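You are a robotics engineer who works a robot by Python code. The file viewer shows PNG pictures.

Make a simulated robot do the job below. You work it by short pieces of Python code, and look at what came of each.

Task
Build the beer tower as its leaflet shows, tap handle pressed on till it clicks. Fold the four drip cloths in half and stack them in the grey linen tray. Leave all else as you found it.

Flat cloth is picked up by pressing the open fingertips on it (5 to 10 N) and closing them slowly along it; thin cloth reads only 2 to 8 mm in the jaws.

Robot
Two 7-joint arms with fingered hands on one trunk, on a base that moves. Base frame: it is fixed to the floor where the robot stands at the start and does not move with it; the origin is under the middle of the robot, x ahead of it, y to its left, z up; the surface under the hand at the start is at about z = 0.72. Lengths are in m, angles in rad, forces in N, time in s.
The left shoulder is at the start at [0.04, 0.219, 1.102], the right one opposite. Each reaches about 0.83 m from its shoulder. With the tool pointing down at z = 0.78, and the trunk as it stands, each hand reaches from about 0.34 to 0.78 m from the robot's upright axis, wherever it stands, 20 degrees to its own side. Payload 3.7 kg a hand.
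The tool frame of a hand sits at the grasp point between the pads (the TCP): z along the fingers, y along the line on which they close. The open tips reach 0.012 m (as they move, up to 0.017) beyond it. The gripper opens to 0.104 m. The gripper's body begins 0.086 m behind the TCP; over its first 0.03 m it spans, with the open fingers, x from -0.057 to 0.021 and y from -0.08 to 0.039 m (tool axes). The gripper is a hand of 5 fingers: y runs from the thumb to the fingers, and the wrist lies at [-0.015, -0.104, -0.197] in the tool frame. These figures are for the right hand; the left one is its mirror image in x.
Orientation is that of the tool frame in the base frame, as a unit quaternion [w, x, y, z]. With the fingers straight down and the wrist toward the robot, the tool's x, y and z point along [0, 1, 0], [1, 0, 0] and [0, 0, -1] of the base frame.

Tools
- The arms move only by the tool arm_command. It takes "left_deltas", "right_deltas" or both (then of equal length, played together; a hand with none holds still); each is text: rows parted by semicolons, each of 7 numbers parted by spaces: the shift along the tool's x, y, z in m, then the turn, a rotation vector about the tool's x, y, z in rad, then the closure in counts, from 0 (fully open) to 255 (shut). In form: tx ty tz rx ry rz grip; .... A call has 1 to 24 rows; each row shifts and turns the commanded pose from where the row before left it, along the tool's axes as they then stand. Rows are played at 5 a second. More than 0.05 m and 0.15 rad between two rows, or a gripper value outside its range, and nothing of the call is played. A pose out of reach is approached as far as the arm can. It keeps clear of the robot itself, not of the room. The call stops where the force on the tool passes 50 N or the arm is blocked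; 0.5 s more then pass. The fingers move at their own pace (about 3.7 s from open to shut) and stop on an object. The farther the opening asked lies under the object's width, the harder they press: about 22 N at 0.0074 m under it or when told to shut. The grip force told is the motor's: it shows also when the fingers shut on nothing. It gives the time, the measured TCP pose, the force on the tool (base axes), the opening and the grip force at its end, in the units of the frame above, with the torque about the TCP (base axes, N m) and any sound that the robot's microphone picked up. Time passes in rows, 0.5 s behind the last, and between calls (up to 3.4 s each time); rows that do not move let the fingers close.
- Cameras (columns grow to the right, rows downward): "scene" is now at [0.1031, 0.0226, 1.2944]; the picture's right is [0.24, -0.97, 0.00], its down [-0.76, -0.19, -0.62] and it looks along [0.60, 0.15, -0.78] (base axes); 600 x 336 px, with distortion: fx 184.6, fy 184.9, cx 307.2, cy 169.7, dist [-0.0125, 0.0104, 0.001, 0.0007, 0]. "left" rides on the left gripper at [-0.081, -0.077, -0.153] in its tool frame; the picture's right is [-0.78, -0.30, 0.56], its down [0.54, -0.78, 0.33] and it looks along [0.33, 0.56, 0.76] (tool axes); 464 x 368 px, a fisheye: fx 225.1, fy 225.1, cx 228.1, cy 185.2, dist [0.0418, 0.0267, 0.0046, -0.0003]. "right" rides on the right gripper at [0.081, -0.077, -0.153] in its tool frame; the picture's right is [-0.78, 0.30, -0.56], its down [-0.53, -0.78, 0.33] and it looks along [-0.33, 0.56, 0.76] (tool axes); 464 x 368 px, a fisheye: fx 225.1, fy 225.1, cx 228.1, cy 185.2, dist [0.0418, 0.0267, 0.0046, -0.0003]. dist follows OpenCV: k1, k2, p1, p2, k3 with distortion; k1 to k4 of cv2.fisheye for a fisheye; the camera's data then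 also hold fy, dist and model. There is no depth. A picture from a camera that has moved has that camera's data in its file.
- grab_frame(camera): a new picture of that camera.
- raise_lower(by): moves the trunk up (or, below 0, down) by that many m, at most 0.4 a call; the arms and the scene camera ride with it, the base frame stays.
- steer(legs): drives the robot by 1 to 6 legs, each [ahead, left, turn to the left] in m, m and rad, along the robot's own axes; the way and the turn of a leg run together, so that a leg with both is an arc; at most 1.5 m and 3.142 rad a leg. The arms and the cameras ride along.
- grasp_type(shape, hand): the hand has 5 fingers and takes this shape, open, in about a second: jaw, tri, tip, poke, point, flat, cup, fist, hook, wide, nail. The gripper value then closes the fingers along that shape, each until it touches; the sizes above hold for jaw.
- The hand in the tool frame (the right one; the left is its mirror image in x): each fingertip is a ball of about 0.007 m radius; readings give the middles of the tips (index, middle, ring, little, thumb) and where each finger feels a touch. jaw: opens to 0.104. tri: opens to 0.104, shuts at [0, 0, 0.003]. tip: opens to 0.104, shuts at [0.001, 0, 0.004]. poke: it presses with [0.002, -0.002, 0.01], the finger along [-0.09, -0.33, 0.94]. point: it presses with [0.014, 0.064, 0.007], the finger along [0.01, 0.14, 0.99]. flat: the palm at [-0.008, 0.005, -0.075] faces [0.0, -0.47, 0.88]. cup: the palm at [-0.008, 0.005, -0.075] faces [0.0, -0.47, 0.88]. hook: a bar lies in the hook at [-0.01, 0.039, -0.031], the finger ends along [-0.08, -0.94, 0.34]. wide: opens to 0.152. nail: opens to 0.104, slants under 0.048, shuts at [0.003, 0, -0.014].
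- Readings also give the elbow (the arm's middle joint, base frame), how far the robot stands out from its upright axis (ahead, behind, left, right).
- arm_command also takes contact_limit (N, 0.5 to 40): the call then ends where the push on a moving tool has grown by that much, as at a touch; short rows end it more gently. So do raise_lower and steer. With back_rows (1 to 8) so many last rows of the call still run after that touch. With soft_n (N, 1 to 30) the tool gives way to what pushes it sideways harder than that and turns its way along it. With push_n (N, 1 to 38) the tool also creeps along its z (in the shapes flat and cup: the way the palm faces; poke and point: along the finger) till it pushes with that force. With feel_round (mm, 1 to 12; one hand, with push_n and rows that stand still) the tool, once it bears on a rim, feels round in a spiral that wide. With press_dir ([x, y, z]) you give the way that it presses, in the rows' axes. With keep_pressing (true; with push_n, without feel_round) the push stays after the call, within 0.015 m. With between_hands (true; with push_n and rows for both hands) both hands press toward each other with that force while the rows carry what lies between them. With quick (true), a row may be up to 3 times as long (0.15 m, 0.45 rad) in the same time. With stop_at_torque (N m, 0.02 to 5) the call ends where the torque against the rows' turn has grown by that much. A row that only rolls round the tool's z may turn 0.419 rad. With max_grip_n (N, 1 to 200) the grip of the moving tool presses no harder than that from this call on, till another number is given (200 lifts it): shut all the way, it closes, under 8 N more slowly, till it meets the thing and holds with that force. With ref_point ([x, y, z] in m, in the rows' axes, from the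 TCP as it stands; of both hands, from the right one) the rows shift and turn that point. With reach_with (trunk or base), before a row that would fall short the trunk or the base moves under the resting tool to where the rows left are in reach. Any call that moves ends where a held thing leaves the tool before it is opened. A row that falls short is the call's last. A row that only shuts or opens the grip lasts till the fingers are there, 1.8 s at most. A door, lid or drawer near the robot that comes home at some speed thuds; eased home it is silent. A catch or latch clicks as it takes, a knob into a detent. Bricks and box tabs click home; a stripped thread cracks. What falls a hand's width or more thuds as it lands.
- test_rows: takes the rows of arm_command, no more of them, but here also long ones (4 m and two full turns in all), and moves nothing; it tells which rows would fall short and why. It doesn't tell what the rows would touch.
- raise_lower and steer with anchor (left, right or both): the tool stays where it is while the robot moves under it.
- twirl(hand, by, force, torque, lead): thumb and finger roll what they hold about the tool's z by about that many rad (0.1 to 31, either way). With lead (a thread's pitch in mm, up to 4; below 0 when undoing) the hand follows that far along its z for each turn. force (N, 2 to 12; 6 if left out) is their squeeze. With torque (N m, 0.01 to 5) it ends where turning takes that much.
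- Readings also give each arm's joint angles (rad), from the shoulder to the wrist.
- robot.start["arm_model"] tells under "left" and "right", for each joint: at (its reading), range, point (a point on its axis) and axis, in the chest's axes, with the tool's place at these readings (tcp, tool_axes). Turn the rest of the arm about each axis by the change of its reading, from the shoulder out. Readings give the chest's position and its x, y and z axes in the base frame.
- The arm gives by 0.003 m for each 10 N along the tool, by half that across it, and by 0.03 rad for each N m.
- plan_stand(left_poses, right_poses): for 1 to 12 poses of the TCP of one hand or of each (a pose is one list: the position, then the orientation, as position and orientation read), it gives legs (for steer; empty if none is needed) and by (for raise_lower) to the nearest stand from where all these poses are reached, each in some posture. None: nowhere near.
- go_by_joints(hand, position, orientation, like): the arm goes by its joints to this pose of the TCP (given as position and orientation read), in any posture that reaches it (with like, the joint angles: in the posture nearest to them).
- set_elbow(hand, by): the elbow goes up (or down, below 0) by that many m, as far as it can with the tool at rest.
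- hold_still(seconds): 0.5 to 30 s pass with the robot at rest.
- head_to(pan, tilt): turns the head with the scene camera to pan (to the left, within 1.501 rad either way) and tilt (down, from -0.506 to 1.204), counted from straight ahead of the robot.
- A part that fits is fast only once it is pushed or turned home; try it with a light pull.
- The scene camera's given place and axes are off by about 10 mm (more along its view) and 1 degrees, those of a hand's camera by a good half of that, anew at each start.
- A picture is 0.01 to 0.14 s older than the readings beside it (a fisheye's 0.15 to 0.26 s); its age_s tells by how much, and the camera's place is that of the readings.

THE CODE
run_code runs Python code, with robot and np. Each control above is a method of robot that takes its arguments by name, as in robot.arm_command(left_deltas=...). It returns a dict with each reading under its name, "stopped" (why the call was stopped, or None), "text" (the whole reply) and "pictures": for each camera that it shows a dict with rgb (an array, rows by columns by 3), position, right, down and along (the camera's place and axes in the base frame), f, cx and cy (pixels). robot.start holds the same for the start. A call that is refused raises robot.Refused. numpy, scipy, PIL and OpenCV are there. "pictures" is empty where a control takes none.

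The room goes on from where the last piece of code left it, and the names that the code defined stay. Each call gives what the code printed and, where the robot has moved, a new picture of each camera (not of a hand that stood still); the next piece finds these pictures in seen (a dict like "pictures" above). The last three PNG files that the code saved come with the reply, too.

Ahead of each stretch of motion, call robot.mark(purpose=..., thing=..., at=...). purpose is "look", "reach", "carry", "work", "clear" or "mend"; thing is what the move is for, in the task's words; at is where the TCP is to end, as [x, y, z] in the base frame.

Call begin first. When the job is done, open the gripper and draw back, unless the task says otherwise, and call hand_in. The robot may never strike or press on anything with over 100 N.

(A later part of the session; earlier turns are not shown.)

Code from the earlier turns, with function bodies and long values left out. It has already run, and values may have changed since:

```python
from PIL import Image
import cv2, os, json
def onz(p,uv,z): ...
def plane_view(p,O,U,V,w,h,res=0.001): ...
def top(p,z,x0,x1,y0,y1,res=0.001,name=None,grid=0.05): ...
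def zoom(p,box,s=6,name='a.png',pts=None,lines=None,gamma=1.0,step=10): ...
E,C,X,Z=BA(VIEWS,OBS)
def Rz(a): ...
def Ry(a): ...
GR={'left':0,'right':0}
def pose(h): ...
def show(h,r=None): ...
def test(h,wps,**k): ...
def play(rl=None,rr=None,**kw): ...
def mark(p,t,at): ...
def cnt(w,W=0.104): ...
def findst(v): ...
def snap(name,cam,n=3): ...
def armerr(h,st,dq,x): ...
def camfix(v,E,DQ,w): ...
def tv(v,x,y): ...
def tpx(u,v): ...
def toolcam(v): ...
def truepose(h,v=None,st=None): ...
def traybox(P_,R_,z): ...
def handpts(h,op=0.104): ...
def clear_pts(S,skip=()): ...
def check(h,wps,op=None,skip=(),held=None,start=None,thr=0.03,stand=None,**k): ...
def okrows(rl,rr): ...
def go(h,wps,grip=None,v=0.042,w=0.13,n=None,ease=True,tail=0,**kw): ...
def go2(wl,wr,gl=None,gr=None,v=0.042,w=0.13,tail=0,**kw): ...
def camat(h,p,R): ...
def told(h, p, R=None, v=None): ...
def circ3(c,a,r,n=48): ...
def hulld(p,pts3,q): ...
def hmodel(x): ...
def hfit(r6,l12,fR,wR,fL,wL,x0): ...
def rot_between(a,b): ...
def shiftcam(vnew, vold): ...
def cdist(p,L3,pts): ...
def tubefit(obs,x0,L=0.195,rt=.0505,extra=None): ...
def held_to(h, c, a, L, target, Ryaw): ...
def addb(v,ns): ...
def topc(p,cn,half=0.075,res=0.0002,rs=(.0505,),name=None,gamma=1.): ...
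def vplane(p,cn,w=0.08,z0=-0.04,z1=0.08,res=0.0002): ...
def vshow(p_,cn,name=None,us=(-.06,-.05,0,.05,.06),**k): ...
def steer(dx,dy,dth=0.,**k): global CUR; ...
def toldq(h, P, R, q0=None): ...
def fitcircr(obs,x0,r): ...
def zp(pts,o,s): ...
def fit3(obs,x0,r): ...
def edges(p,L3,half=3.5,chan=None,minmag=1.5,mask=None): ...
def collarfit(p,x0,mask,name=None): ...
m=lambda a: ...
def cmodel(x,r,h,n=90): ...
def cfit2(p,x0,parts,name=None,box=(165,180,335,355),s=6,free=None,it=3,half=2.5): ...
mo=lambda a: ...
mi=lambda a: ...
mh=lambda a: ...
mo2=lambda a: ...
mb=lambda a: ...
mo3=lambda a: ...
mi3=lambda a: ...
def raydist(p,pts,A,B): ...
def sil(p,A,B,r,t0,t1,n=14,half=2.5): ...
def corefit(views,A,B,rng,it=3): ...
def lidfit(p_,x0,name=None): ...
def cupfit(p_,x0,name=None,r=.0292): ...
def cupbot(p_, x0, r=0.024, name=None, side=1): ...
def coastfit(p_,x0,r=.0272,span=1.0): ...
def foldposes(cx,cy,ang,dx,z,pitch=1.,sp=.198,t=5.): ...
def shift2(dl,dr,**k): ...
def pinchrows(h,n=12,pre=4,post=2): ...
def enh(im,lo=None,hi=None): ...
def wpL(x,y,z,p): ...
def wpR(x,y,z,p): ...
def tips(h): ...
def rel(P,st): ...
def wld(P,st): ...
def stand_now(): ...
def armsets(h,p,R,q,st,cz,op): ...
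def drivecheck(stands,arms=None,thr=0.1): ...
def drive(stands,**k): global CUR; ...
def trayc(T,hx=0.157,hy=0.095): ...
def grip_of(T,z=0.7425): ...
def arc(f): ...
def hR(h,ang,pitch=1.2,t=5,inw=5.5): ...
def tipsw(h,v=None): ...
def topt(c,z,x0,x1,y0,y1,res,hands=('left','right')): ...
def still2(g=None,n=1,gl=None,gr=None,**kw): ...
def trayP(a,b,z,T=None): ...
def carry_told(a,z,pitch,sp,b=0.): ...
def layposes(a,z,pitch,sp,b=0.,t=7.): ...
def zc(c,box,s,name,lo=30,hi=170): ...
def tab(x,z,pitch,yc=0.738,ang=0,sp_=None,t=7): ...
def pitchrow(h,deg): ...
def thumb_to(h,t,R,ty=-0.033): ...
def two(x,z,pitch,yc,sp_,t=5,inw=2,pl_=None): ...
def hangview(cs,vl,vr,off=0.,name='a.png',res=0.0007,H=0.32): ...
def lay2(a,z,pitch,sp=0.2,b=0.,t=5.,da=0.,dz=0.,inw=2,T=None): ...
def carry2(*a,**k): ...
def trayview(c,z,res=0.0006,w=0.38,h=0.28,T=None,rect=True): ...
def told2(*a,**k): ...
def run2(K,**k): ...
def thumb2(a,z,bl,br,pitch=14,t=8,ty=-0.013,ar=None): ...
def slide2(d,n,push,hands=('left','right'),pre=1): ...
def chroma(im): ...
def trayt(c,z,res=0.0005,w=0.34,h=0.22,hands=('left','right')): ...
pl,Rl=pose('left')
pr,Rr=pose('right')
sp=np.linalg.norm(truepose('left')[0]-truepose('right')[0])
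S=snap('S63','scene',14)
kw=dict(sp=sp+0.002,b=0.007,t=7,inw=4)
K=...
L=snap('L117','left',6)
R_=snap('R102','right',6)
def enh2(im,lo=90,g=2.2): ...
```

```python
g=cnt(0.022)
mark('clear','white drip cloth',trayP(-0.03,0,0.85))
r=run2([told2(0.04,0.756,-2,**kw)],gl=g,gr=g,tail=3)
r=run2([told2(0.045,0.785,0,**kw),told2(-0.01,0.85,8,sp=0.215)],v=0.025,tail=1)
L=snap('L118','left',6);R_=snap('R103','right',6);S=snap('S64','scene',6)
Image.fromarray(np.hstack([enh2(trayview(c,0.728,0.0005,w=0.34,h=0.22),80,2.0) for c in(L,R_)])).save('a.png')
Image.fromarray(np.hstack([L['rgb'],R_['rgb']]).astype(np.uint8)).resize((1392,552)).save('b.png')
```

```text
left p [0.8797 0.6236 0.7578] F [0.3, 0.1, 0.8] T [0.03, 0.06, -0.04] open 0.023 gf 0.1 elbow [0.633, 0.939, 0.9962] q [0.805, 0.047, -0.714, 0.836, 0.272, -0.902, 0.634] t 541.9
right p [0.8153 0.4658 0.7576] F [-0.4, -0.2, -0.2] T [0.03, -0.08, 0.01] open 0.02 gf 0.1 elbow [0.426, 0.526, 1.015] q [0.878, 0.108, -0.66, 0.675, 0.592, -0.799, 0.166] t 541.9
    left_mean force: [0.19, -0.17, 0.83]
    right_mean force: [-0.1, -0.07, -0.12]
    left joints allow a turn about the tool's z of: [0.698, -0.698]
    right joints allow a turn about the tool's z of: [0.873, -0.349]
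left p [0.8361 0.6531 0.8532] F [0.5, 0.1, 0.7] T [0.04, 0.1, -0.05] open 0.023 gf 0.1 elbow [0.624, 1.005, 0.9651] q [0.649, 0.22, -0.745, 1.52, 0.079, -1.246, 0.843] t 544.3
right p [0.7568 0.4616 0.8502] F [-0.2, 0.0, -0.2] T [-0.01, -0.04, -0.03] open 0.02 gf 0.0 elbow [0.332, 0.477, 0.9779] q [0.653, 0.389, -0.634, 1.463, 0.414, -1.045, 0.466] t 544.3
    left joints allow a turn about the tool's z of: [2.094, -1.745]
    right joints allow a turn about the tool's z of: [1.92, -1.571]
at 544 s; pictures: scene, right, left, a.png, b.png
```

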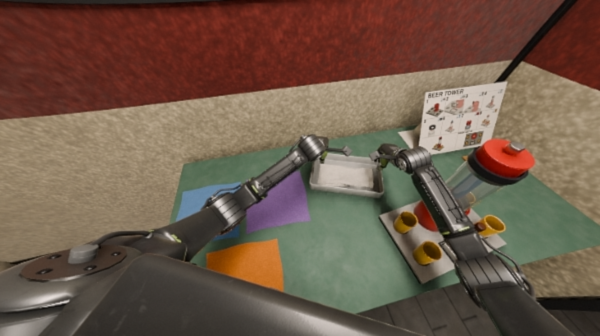

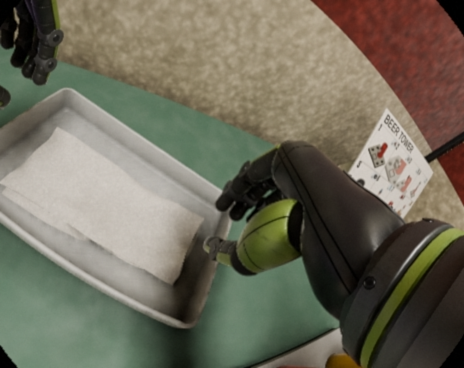

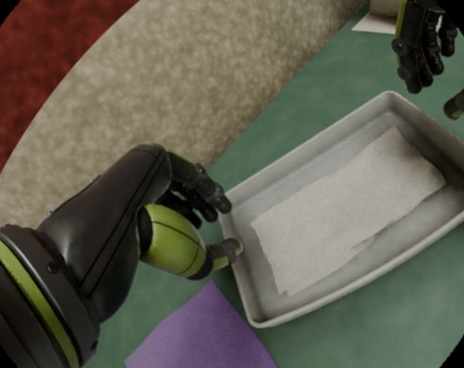

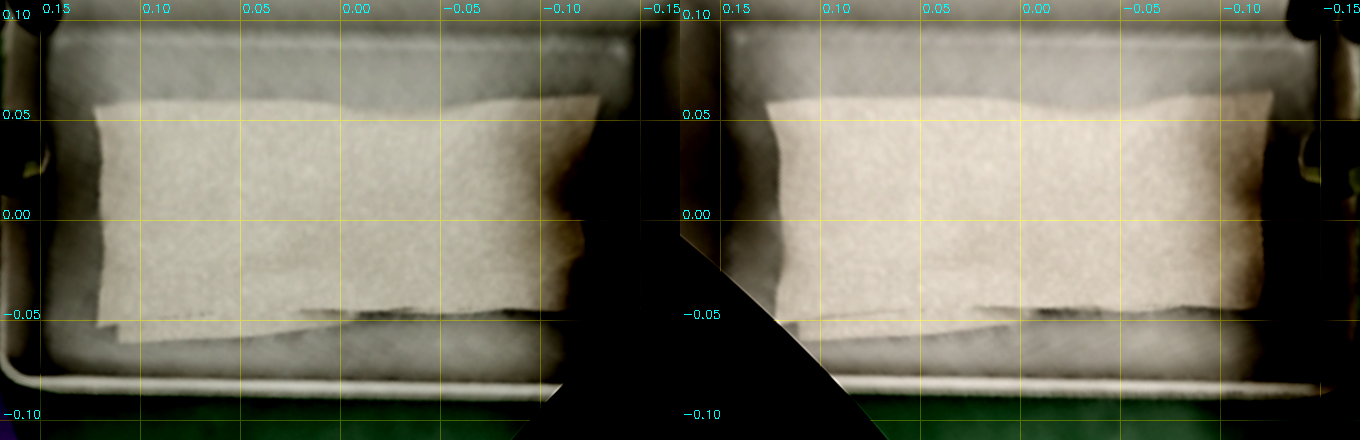

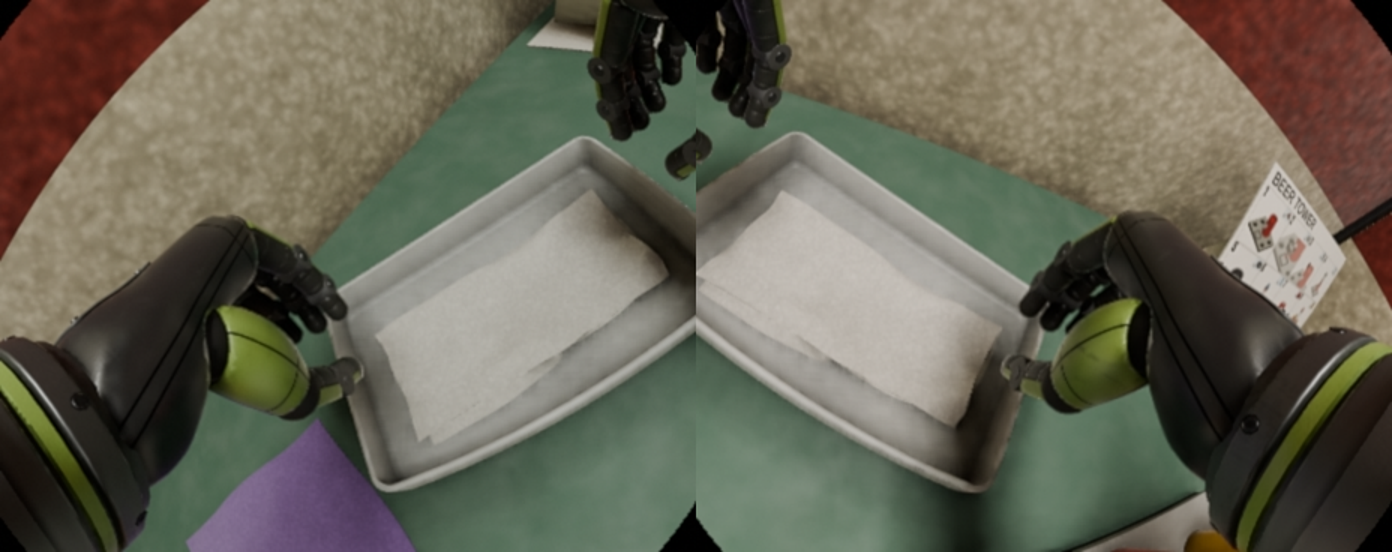

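```python
L=snap('L118','left',24);R_=snap('R103','right',24);S=snap('S64','scene',16)
def local(c,box,s,name,sig=12,g=5):
    q=dict(c);f=c['rgb'].astype(np.float32);m=cv2.GaussianBlur(f,(0,0),sig);q['rgb']=np.clip((f-m)*g+140+(m-140)*0.5,0,255).astype(np.uint8);return zoom(q,box,s,name)
local(R_,(50,185,220,300),6.5,'a.png');local(L,(320,120,464,275),6.5,'b.png');local(S,(310,150,390,200),13,'c.png',5,3)
```

```text
at 544 s; pictures: a.png, b.png, c.png
```

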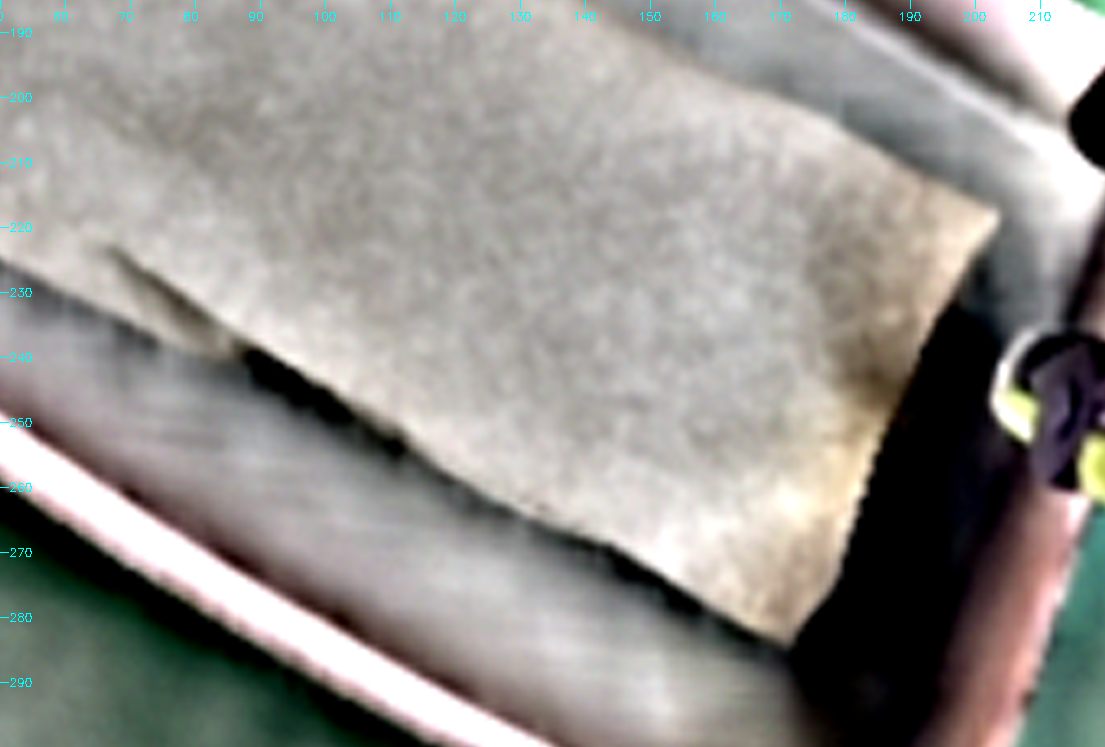

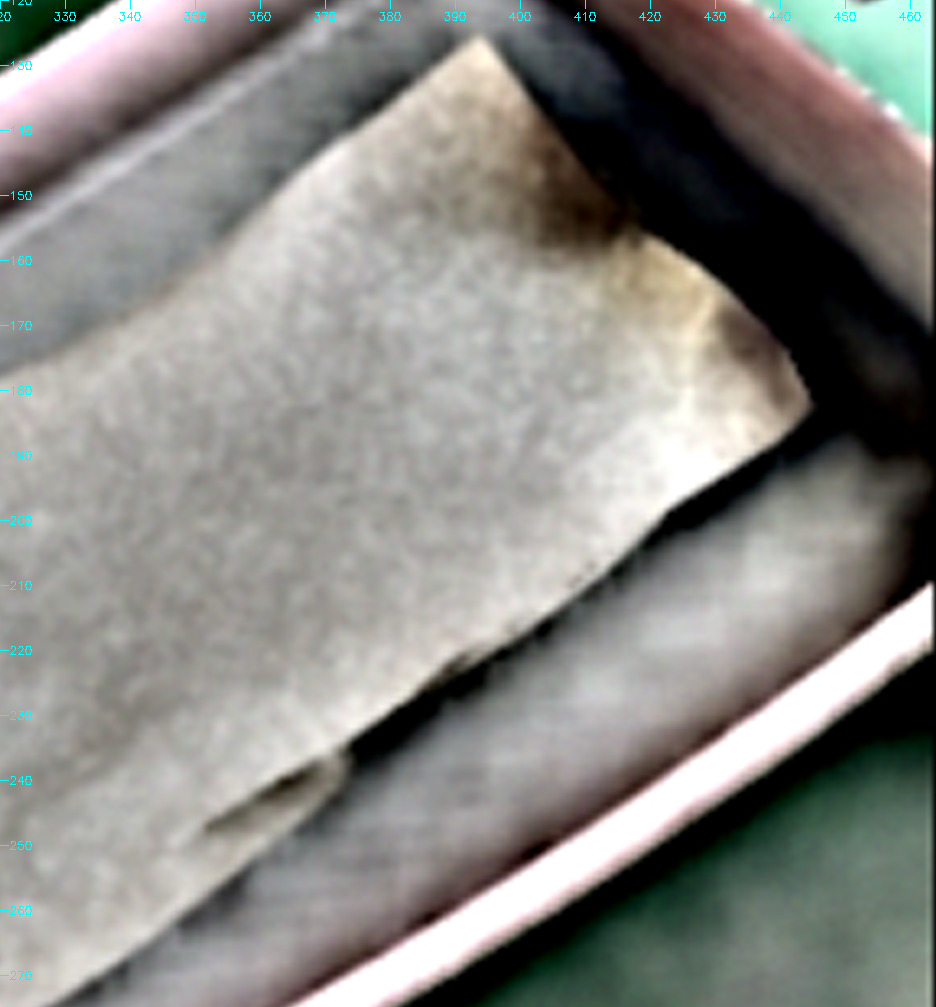

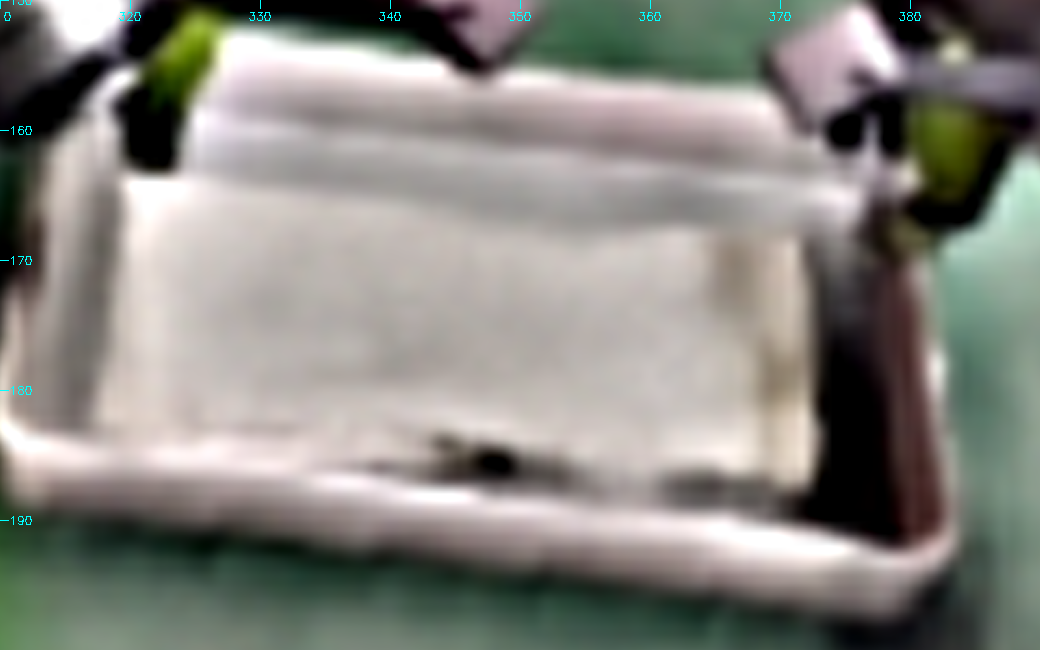

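```python
print('foot',onz(C['L85'],[(338,265)],0.0),onz(C['R88'],[(52,188)],0.0),onz(C['L102'],[(242,296)],0.0))
a=top(C['S51'],0.722,0.30,0.95,0.70,1.33,0.001);b=top(C['L85'],0.722,0.30,0.95,0.70,1.33,0.001)
Image.fromarray(np.hstack([a,b])).save('a.png')
drivecheck([(-0.01,1.035,0)])
```

```text
foot [0.3845 1.2662 0.    ] [0.3982 1.2627 0.    ] [0.3893 1.2597 0.    ]
{'right-hand-tube': (0.086, np.float64(0.0)), 'right-hand-collar': (0.081, np.float64(0.0)), 'right-hand-lid': (0.091, np.float64(0.0)), 'right-arm-tube': (0.062, np.float64(0.0)), 'right-arm-collar': (0.059, np.float64(0.0)), 'right-arm-lid': (0.072, np.float64(0.0))}
at 544 s; pictures: a.png
```

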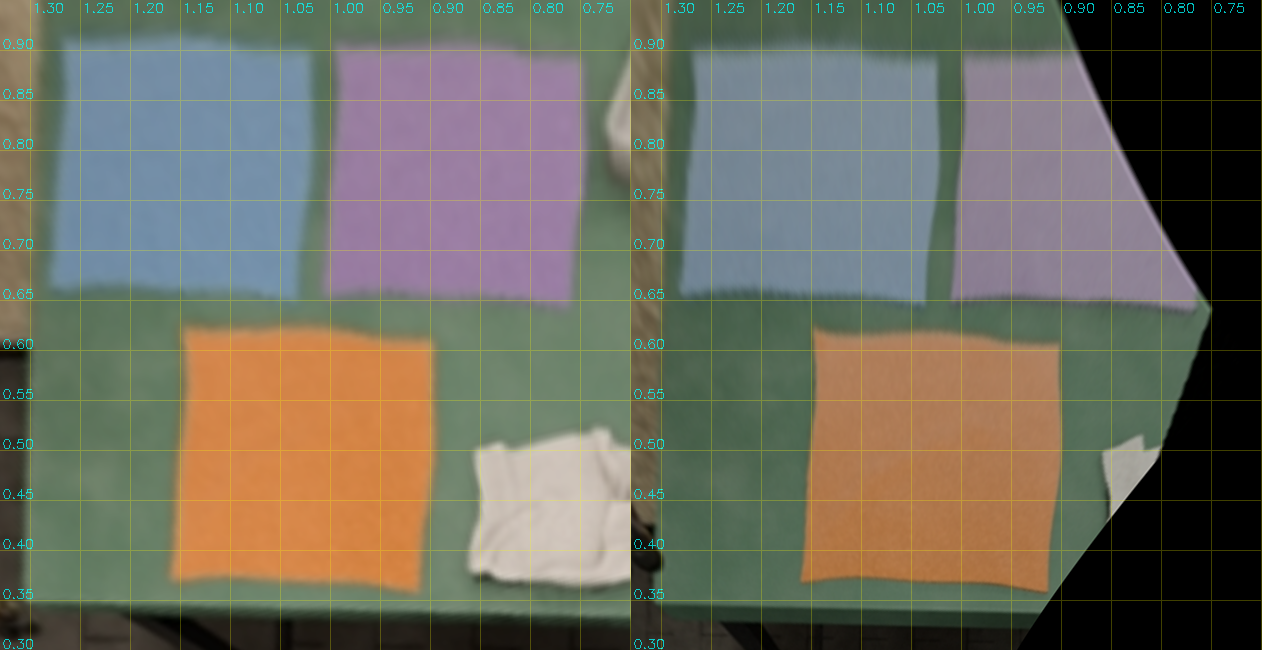

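```python
def tip_to(h,P,R,ty,tz=0.004):  # put the middle of the fingertip row (ty>0) or the thumb (ty<0) at P
    return toldq(h,np.array(P,float)-R@[0,ty,tz],R)
def eR(h,pitch,ang=-1.3,t=5): return Rz(ang)@Ry(-pitch)@hR(h,0,0,t,1.5)
mark('reach','orange drip cloth',[0.36,1.036,0.735])
r=drive([(-0.012,1.036,0)])
g=cnt(0.046);TY=0.0305
F={'left':(0.394,1.136),'right':(0.385,0.935)}
K=[{h:tip_to(h,(*F[h],z),eR(h,4),TY) for h in F} for z in(0.765,0.748)]
K[0]={h:(K[0][h][0]+[0.03,0,0.02],K[0][h][1]) for h in F}
print(np.linalg.norm(camat('left',*K[1]['left'])['position']-camat('right',*K[1]['right'])['position']))
r=run2(K,gl=g,gr=g,v=0.035,tail=1)
L=snap('L119','left',4);R_=snap('R104','right',4);S=snap('S65','scene',4)
a=topt(L,0.7225,0.30,0.50,0.88,1.20,0.0004);b=topt(R_,0.7225,0.30,0.50,0.88,1.20,0.0004)
Image.fromarray(np.vstack([a,b])).save('a.png')
```

```text
[[-0.33   0.083  0.495]]
robot [-0.0211  1.0353  0.1719] t 547.1 []
0.07142003869485758
left p [0.3619 1.1324 0.7522] F [0.2, 0.5, 1.0] T [-0.03, 0.09, -0.05] open 0.0455 gf 0.1 elbow [0.0598, 1.401, 0.925] q [0.079, 0.52, -0.815, 2.033, -0.098, -1.152, 0.967] t 550.3
right p [0.356  0.9368 0.7496] F [-0.4, -0.1, -0.2] T [0.03, -0.08, -0.03] open 0.043 gf 0.0 elbow [0.039, 0.688, 0.916] q [0.002, 0.463, -0.744, 2.042, -0.159, -1.176, 0.937] t 550.3
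    left joints allow a turn about the tool's z of: [4.887, -1.396]
    right joints allow a turn about the tool's z of: [1.222, -5.061]
at 550 s; pictures: scene, right, left, a.png
```

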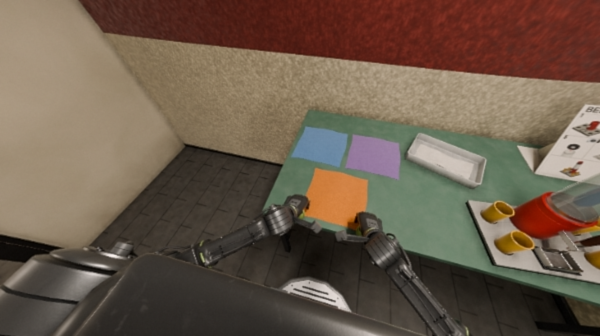

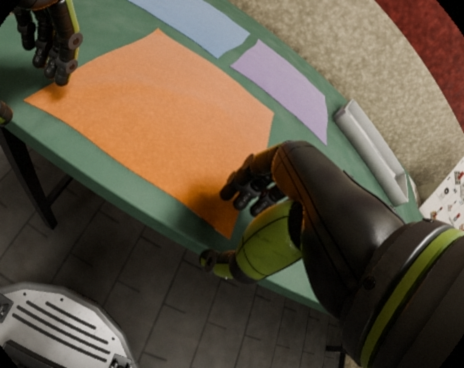

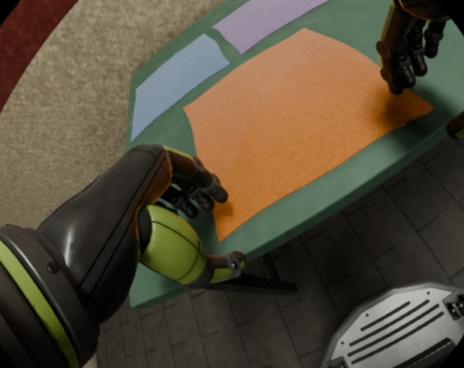

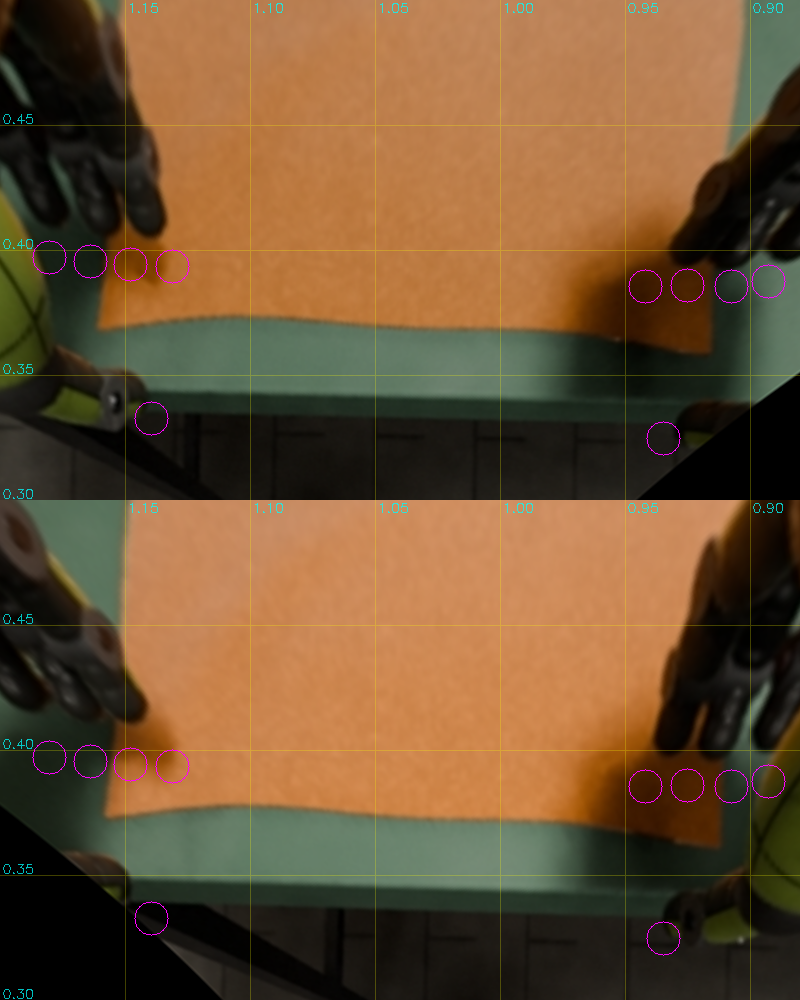

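```python
F={'left':(0.395,1.135),'right':(0.3885,0.935)};XE={'left':0.3435,'right':0.3425}
K=[{h:tip_to(h,(*F[h],0.7305),eR(h,4),TY) for h in F}]
r=run2(K,v=0.012)
def slidew(d,n,push,pre=3,**kw):
    rows={}
    for h in d:
        v=pose(h)[1].T@np.array(d[h],float)/n;rows[h]=['0 0 0 0 0 0 %d'%GR[h]]*pre+['%.5f %.5f %.5f 0 0 0 %d'%(*v,GR[h])]*n
    r=play(rows.get('left'),rows.get('right'),push_n=push,**kw)
    for h in d: show(h,r if h==list(d)[-1] else None)
    return r
r=still2(n=4,push_n=4)
```

```text
left p [0.3623 1.1307 0.7346] F [0.3, 0.3, 1.0] T [0.0, 0.11, -0.04] open 0.0455 gf 0.1 elbow [0.059, 1.3998, 0.924] q [0.077, 0.517, -0.841, 1.979, -0.133, -1.1, 0.998] t 551.2
right p [0.3579 0.9366 0.7327] F [-0.4, -0.5, 2.7] T [-0.03, -0.15, -0.04] open 0.043 gf 0.2 elbow [0.037, 0.69, 0.9139] q [-0.007, 0.456, -0.747, 1.986, -0.178, -1.121, 0.951] t 551.2
    left joints allow a turn about the tool's z of: [1.222, -1.396]
    right joints allow a turn about the tool's z of: [1.222, -4.887]
left p [0.3625 1.1306 0.7321] F [0.5, -0.1, 3.0] T [0.03, 0.11, -0.06] open 0.0455 gf 0.0 elbow [0.0591, 1.3979, 0.923] q [0.079, 0.51, -0.845, 1.969, -0.141, -1.1, 0.997] t 552.5
right p [0.3577 0.937  0.732 ] F [-0.6, 0.4, 3.7] T [-0.02, -0.15, -0.02] open 0.046 gf 0.1 elbow [0.037, 0.6911, 0.9142] q [-0.007, 0.454, -0.749, 1.984, -0.182, -1.117, 0.953] t 552.5
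    left_mean force: [0.36, 0.27, 1.65]
    right_mean force: [-0.42, 0.35, 3.16]
    left joints allow a turn about the tool's z of: [1.222, -1.396]
    right joints allow a turn about the tool's z of: [1.222, -4.887]
at 552 s; pictures: scene, right, left
```

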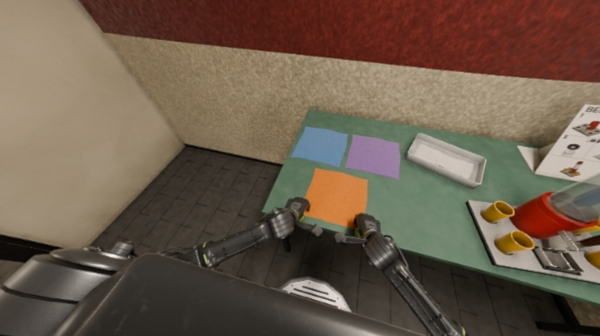

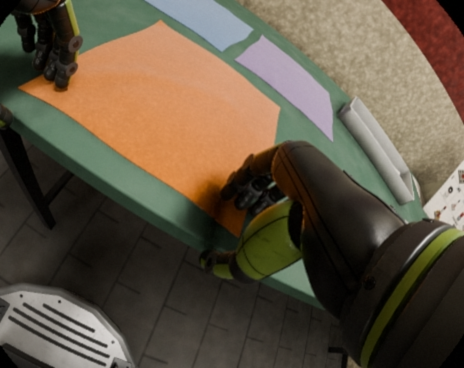

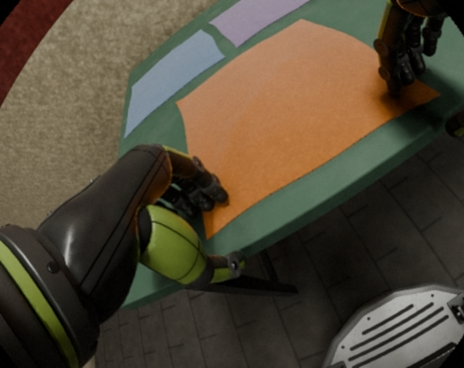

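```python
mark('work','orange drip cloth',[0.315,1.035,0.733])
r=slidew({'left':[XE['left']+0.0035-F['left'][0],0,0],'right':[XE['right']+0.0035-F['right'][0],0,0]},6,4.0,pre=1)
L=snap('L120','left',4);R_=snap('R105','right',4)
a=topt(L,0.7225,0.28,0.46,0.88,1.20,0.0004);b=topt(R_,0.7225,0.28,0.46,0.88,1.20,0.0004)
Image.fromarray(np.vstack([a,b])).save('a.png')
```

```text
left p [0.3165 1.1305 0.7318] F [3.1, 0.6, 5.0] T [0.0, -0.04, -0.07] open 0.0465 gf 0.0 elbow [0.0229, 1.406, 0.9249] q [-0.052, 0.539, -0.855, 2.068, -0.26, -1.107, 1.044] t 554.4
right p [0.3172 0.9372 0.7322] F [2.9, -0.1, 4.1] T [-0.01, -0.2, 0.02] open 0.045 gf 0.0 elbow [0.002, 0.684, 0.9171] q [-0.126, 0.476, -0.759, 2.073, -0.281, -1.119, 0.991] t 554.4
    left joints allow a turn about the tool's z of: [1.396, -1.396]
    right joints allow a turn about the tool's z of: [1.222, -5.236]
at 554 s; pictures: scene, right, left, a.png
```

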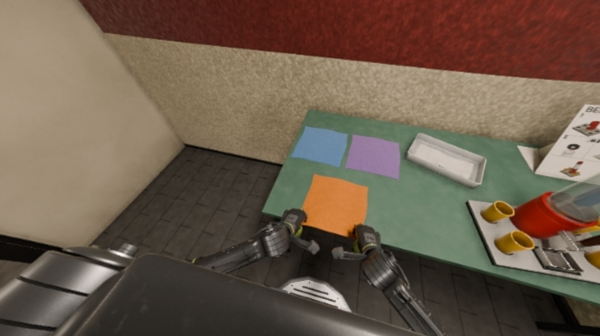

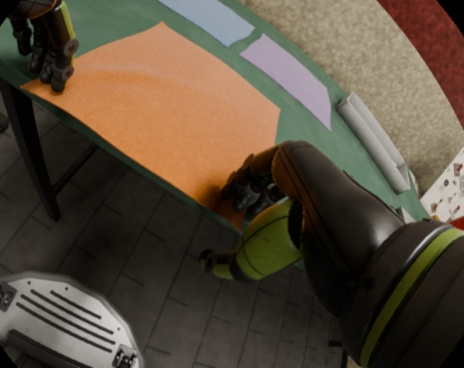

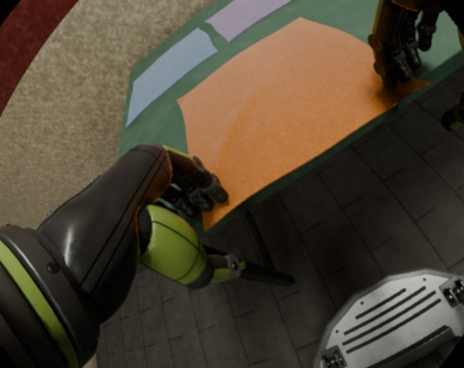

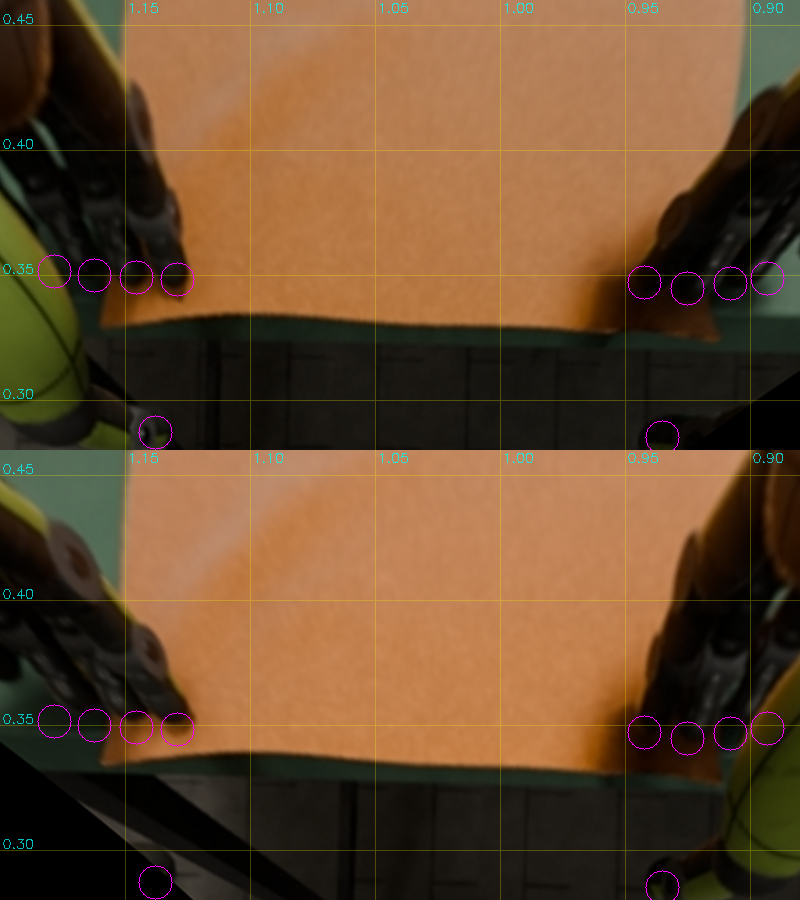

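```python
pl,Rl=pose('left');pr,Rr=pose('right')
r=go2([(pl+[-0.0085,0,-0.0012],Rl)],[(pr+[-0.007,0,-0.0008],Rr)],v=0.004,tail=1)
YG={'left':1.136,'right':0.935}
def thumbs(dx,z,pitch=62,ty=-0.0305): return {h:tip_to(h,(XE[h]+dx,YG[h],z),eR(h,pitch),ty,0.0032) for h in YG}
def fingers(dx,z,pitch): return {h:tip_to(h,(XE[h]+dx,YG[h],z),eR(h,pitch),TY) for h in YG}
K=[fingers(-0.002,0.739,8),fingers(0.002,0.741,35),thumbs(-0.02,0.688),thumbs(-0.0105,0.692)]
mark('reach','orange drip cloth',[0.335,1.035,0.725])
test('left',[k['left'] for k in K]);test('right',[k['right'] for k in K])
print([np.linalg.norm(camat('left',*k['left'])['position']-camat('right',*k['right'])['position']).round(3) for k in K])
r=run2(K,v=0.015,w=0.11,tail=1)
L=snap('L121','left',4);R_=snap('R106','right',4)
zoom(L,(170,130,330,310),5,'a.png',gamma=0.6);zoom(R_,(134,130,294,310),5,'b.png',gamma=0.6)
print(tipsw('left').round(4),tipsw('right').round(4))
```

```text
left p [0.3051 1.1308 0.7286] F [-0.2, 0.3, 1.5] T [0.01, 0.16, -0.04] open 0.0457 gf 0.0 elbow [0.0149, 1.4071, 0.9262] q [-0.08, 0.546, -0.86, 2.082, -0.278, -1.108, 1.054] t 555.9
right p [0.3104 0.9371 0.7321] F [4.1, 0.8, 5.1] T [-0.05, -0.26, 0.04] open 0.0473 gf 0.1 elbow [-0.003, 0.683, 0.9189] q [-0.147, 0.482, -0.761, 2.086, -0.298, -1.114, 0.998] t 555.9
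    left joints allow a turn about the tool's z of: [1.396, -1.396]
    right joints allow a turn about the tool's z of: [1.222, -5.411]
10 every row is in reach
left fingertips at the last pose, as now bent (base frame): [[0.36, 1.12, 0.746], [0.361, 1.137, 0.745], [0.361, 1.154, 0.748], [0.353, 1.171, 0.754], [0.331, 1.129, 0.693]]
10 every row is in reach
right fingertips at the last pose, as now bent (base frame): [[0.359, 0.943, 0.741], [0.357, 0.926, 0.737], [0.357, 0.909, 0.741], [0.349, 0.894, 0.748], [0.328, 0.936, 0.686]]
[np.float64(0.072), np.float64(0.071), np.float64(0.067), np.float64(0.067)]
left p [0.3424 1.1276 0.7219] F [0.0, 2.4, 1.2] T [0.04, 0.19, -0.36] open 0.0457 gf 0.1 elbow [-0.007, 1.3579, 0.906] q [-0.14, 0.38, -0.988, 1.354, -2.063, -1.114, 2.416] t 559.3
right p [0.3398 0.9369 0.7155] F [-1.0, 0.3, -0.4] T [-0.04, -0.07, -0.16] open 0.0457 gf 0.1 elbow [-0.0189, 0.7241, 0.9039] q [-0.182, 0.349, -0.927, 1.347, -2.072, -1.107, 2.393] t 559.3
    left joints allow a turn about the tool's z of: [2.443, -1.571]
    right joints allow a turn about the tool's z of: [1.571, -2.443]
[[0.3614 1.1277 0.7455]
 [0.3633 1.1438 0.7442]
 [0.3618 1.1609 0.7467]
 [0.3543 1.1772 0.7529]
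 [0.3322 1.1354 0.6916]] [[0.3574 0.9426 0.7409]
 [0.3587 0.9252 0.7408]
 [0.3556 0.9081 0.7424]
 [0.3474 0.8936 0.7503]
 [0.3271 0.9344 0.6871]]
at 559 s; pictures: scene, right, left, a.png, b.png
```

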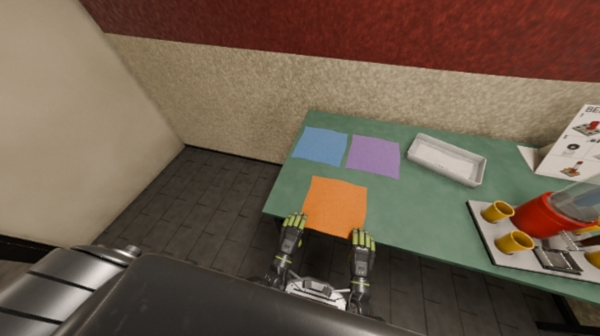

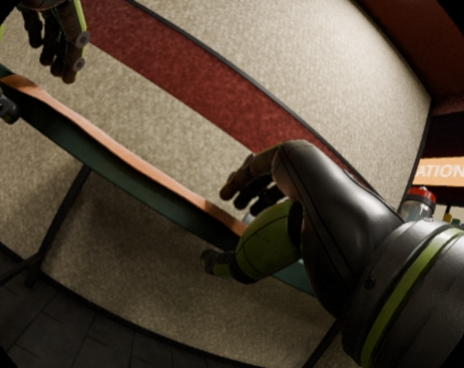

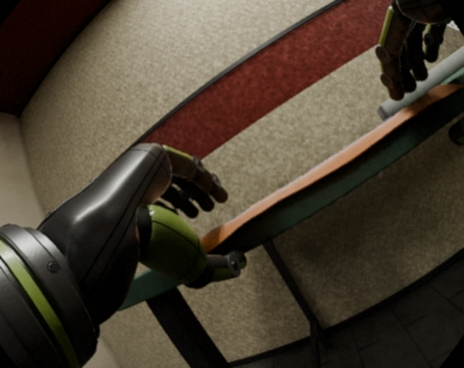

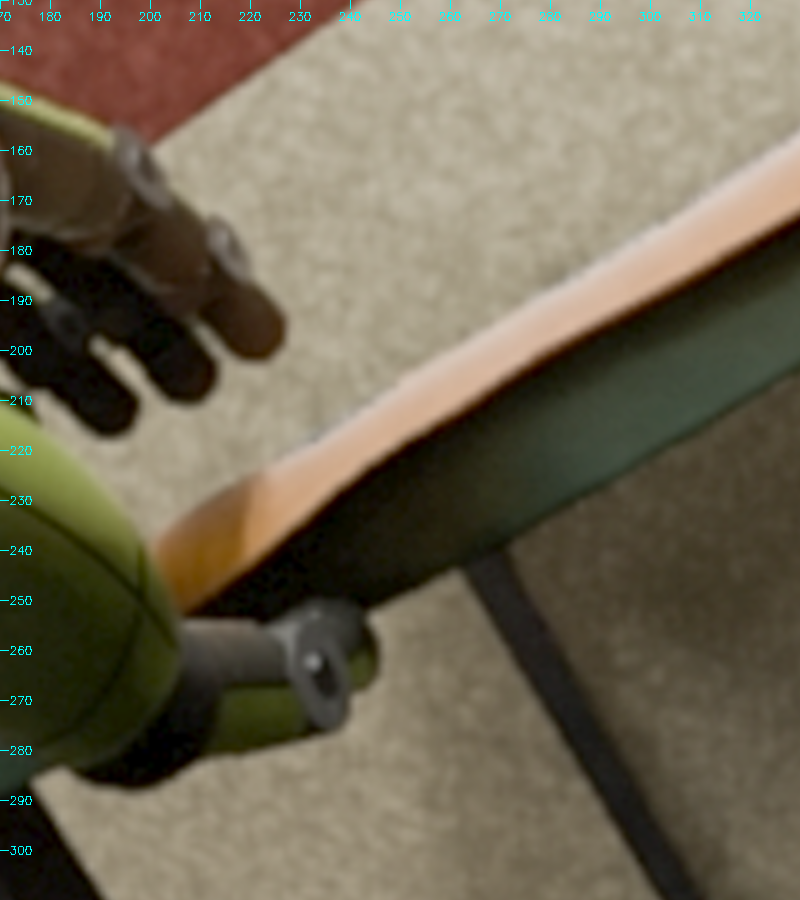

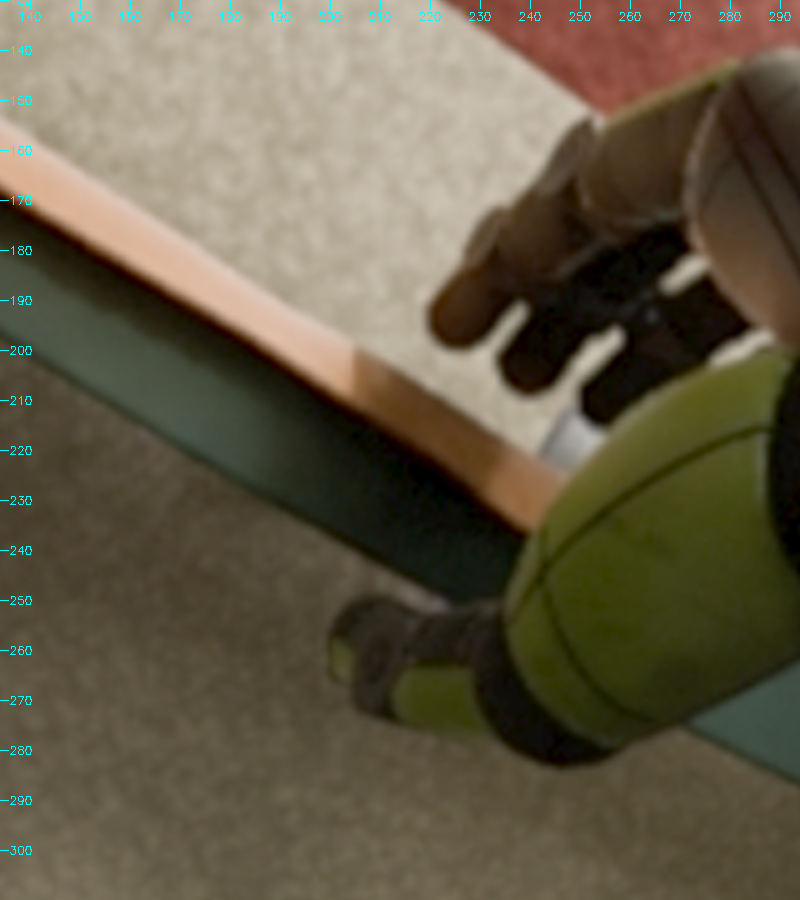

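```python
S=snap('S66','scene',10);S0=C['S65']
a=top(S0,0.7215,0.29,0.43,0.88,1.20,0.0003);b=top(S,0.718,0.29,0.43,0.88,1.20,0.0003)
Image.fromarray(np.vstack([a,b])).save('a.png')
# hem against the table's face, in the hand cameras
def faceview(c,x,y0,y1,res=0.0002):
    im=plane_view(c,[x,y1,0.745],[0,-1,0],[0,0,-1],y1-y0,0.07,res).copy();im=(255*(im/255.)**0.6).astype(np.uint8)
    for z in np.arange(0.68,0.741,0.01): v=int((0.745-z)/res);cv2.line(im,(0,v),(20,v),(0,255,255),1);cv2.putText(im,'%.2f'%z,(22,v+4),0,0.4,(0,255,255),1)
    for y in np.arange(np.ceil(y0*50)/50,y1,0.02): u=int((y1-y)/res);cv2.line(im,(u,0),(u,10),(0,255,255),1);cv2.putText(im,'%.2f'%y,(u-14,22),0,0.4,(0,255,255),1)
    return im
Image.fromarray(np.vstack([np.hstack([faceview(L,0.328,1.06,1.18),faceview(L,0.328,0.89,1.01)]),np.hstack([faceview(R_,0.328,1.06,1.18),faceview(R_,0.328,0.89,1.01)])])).save('b.png')
```

```text
at 559 s; pictures: a.png, b.png
```

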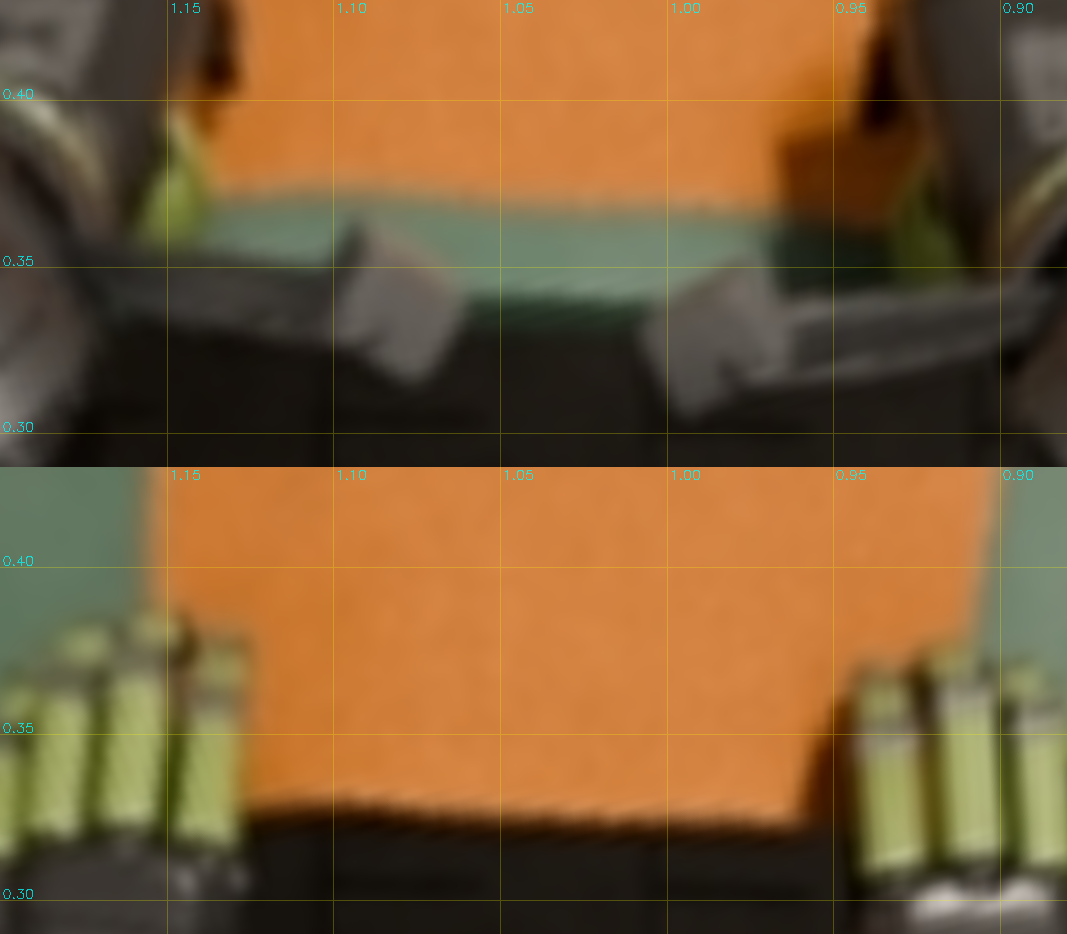

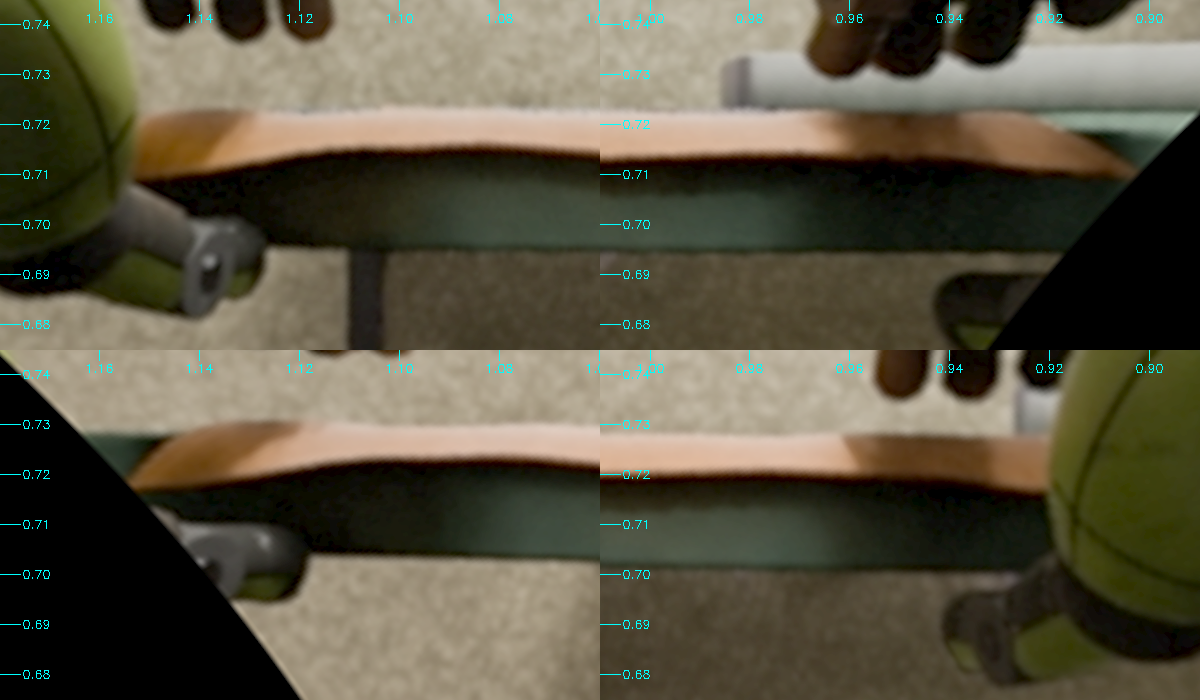

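```python
DZ={'left':0.0,'right':0.005}
def thumbs(dx,z,pitch=62,ty=-0.0305): return {h:tip_to(h,(XE[h]+dx,YG[h],z+DZ[h]),eR(h,pitch),ty,0.0032) for h in YG}
r=run2([thumbs(-0.0095,0.698),thumbs(-0.0095,0.713)],v=0.008,tail=1)
L=snap('L122','left',3);R_=snap('R107','right',3)
zoom(L,(170,130,330,310),5,'a.png',gamma=0.6);zoom(R_,(134,130,294,310),5,'b.png',gamma=0.6)
print(tipsw('left').round(4),tipsw('right').round(4))
```

```text
left p [0.3429 1.1283 0.7429] F [0.2, 2.1, 0.9] T [0.03, 0.14, -0.31] open 0.0457 gf 0.1 elbow [-0.014, 1.369, 0.9109] q [-0.168, 0.417, -0.97, 1.47, -2.032, -1.07, 2.34] t 561.5
right p [0.3453 0.9364 0.7448] F [-1.3, 0.1, -0.3] T [-0.05, -0.06, -0.13] open 0.0457 gf 0.0 elbow [-0.0251, 0.713, 0.9089] q [-0.204, 0.386, -0.906, 1.478, -2.04, -1.065, 2.318] t 561.5
    left joints allow a turn about the tool's z of: [2.443, -1.92]
    right joints allow a turn about the tool's z of: [1.745, -2.443]
[[0.362  1.1281 0.7663]
 [0.364  1.1442 0.7651]
 [0.3625 1.1613 0.7678]
 [0.3549 1.1775 0.7741]
 [0.3327 1.1362 0.7125]] [[0.3625 0.942  0.7705]
 [0.3638 0.9247 0.7704]
 [0.3607 0.9075 0.7719]
 [0.3524 0.893  0.7796]
 [0.333  0.9339 0.7162]]
at 562 s; pictures: scene, right, left, a.png, b.png
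```

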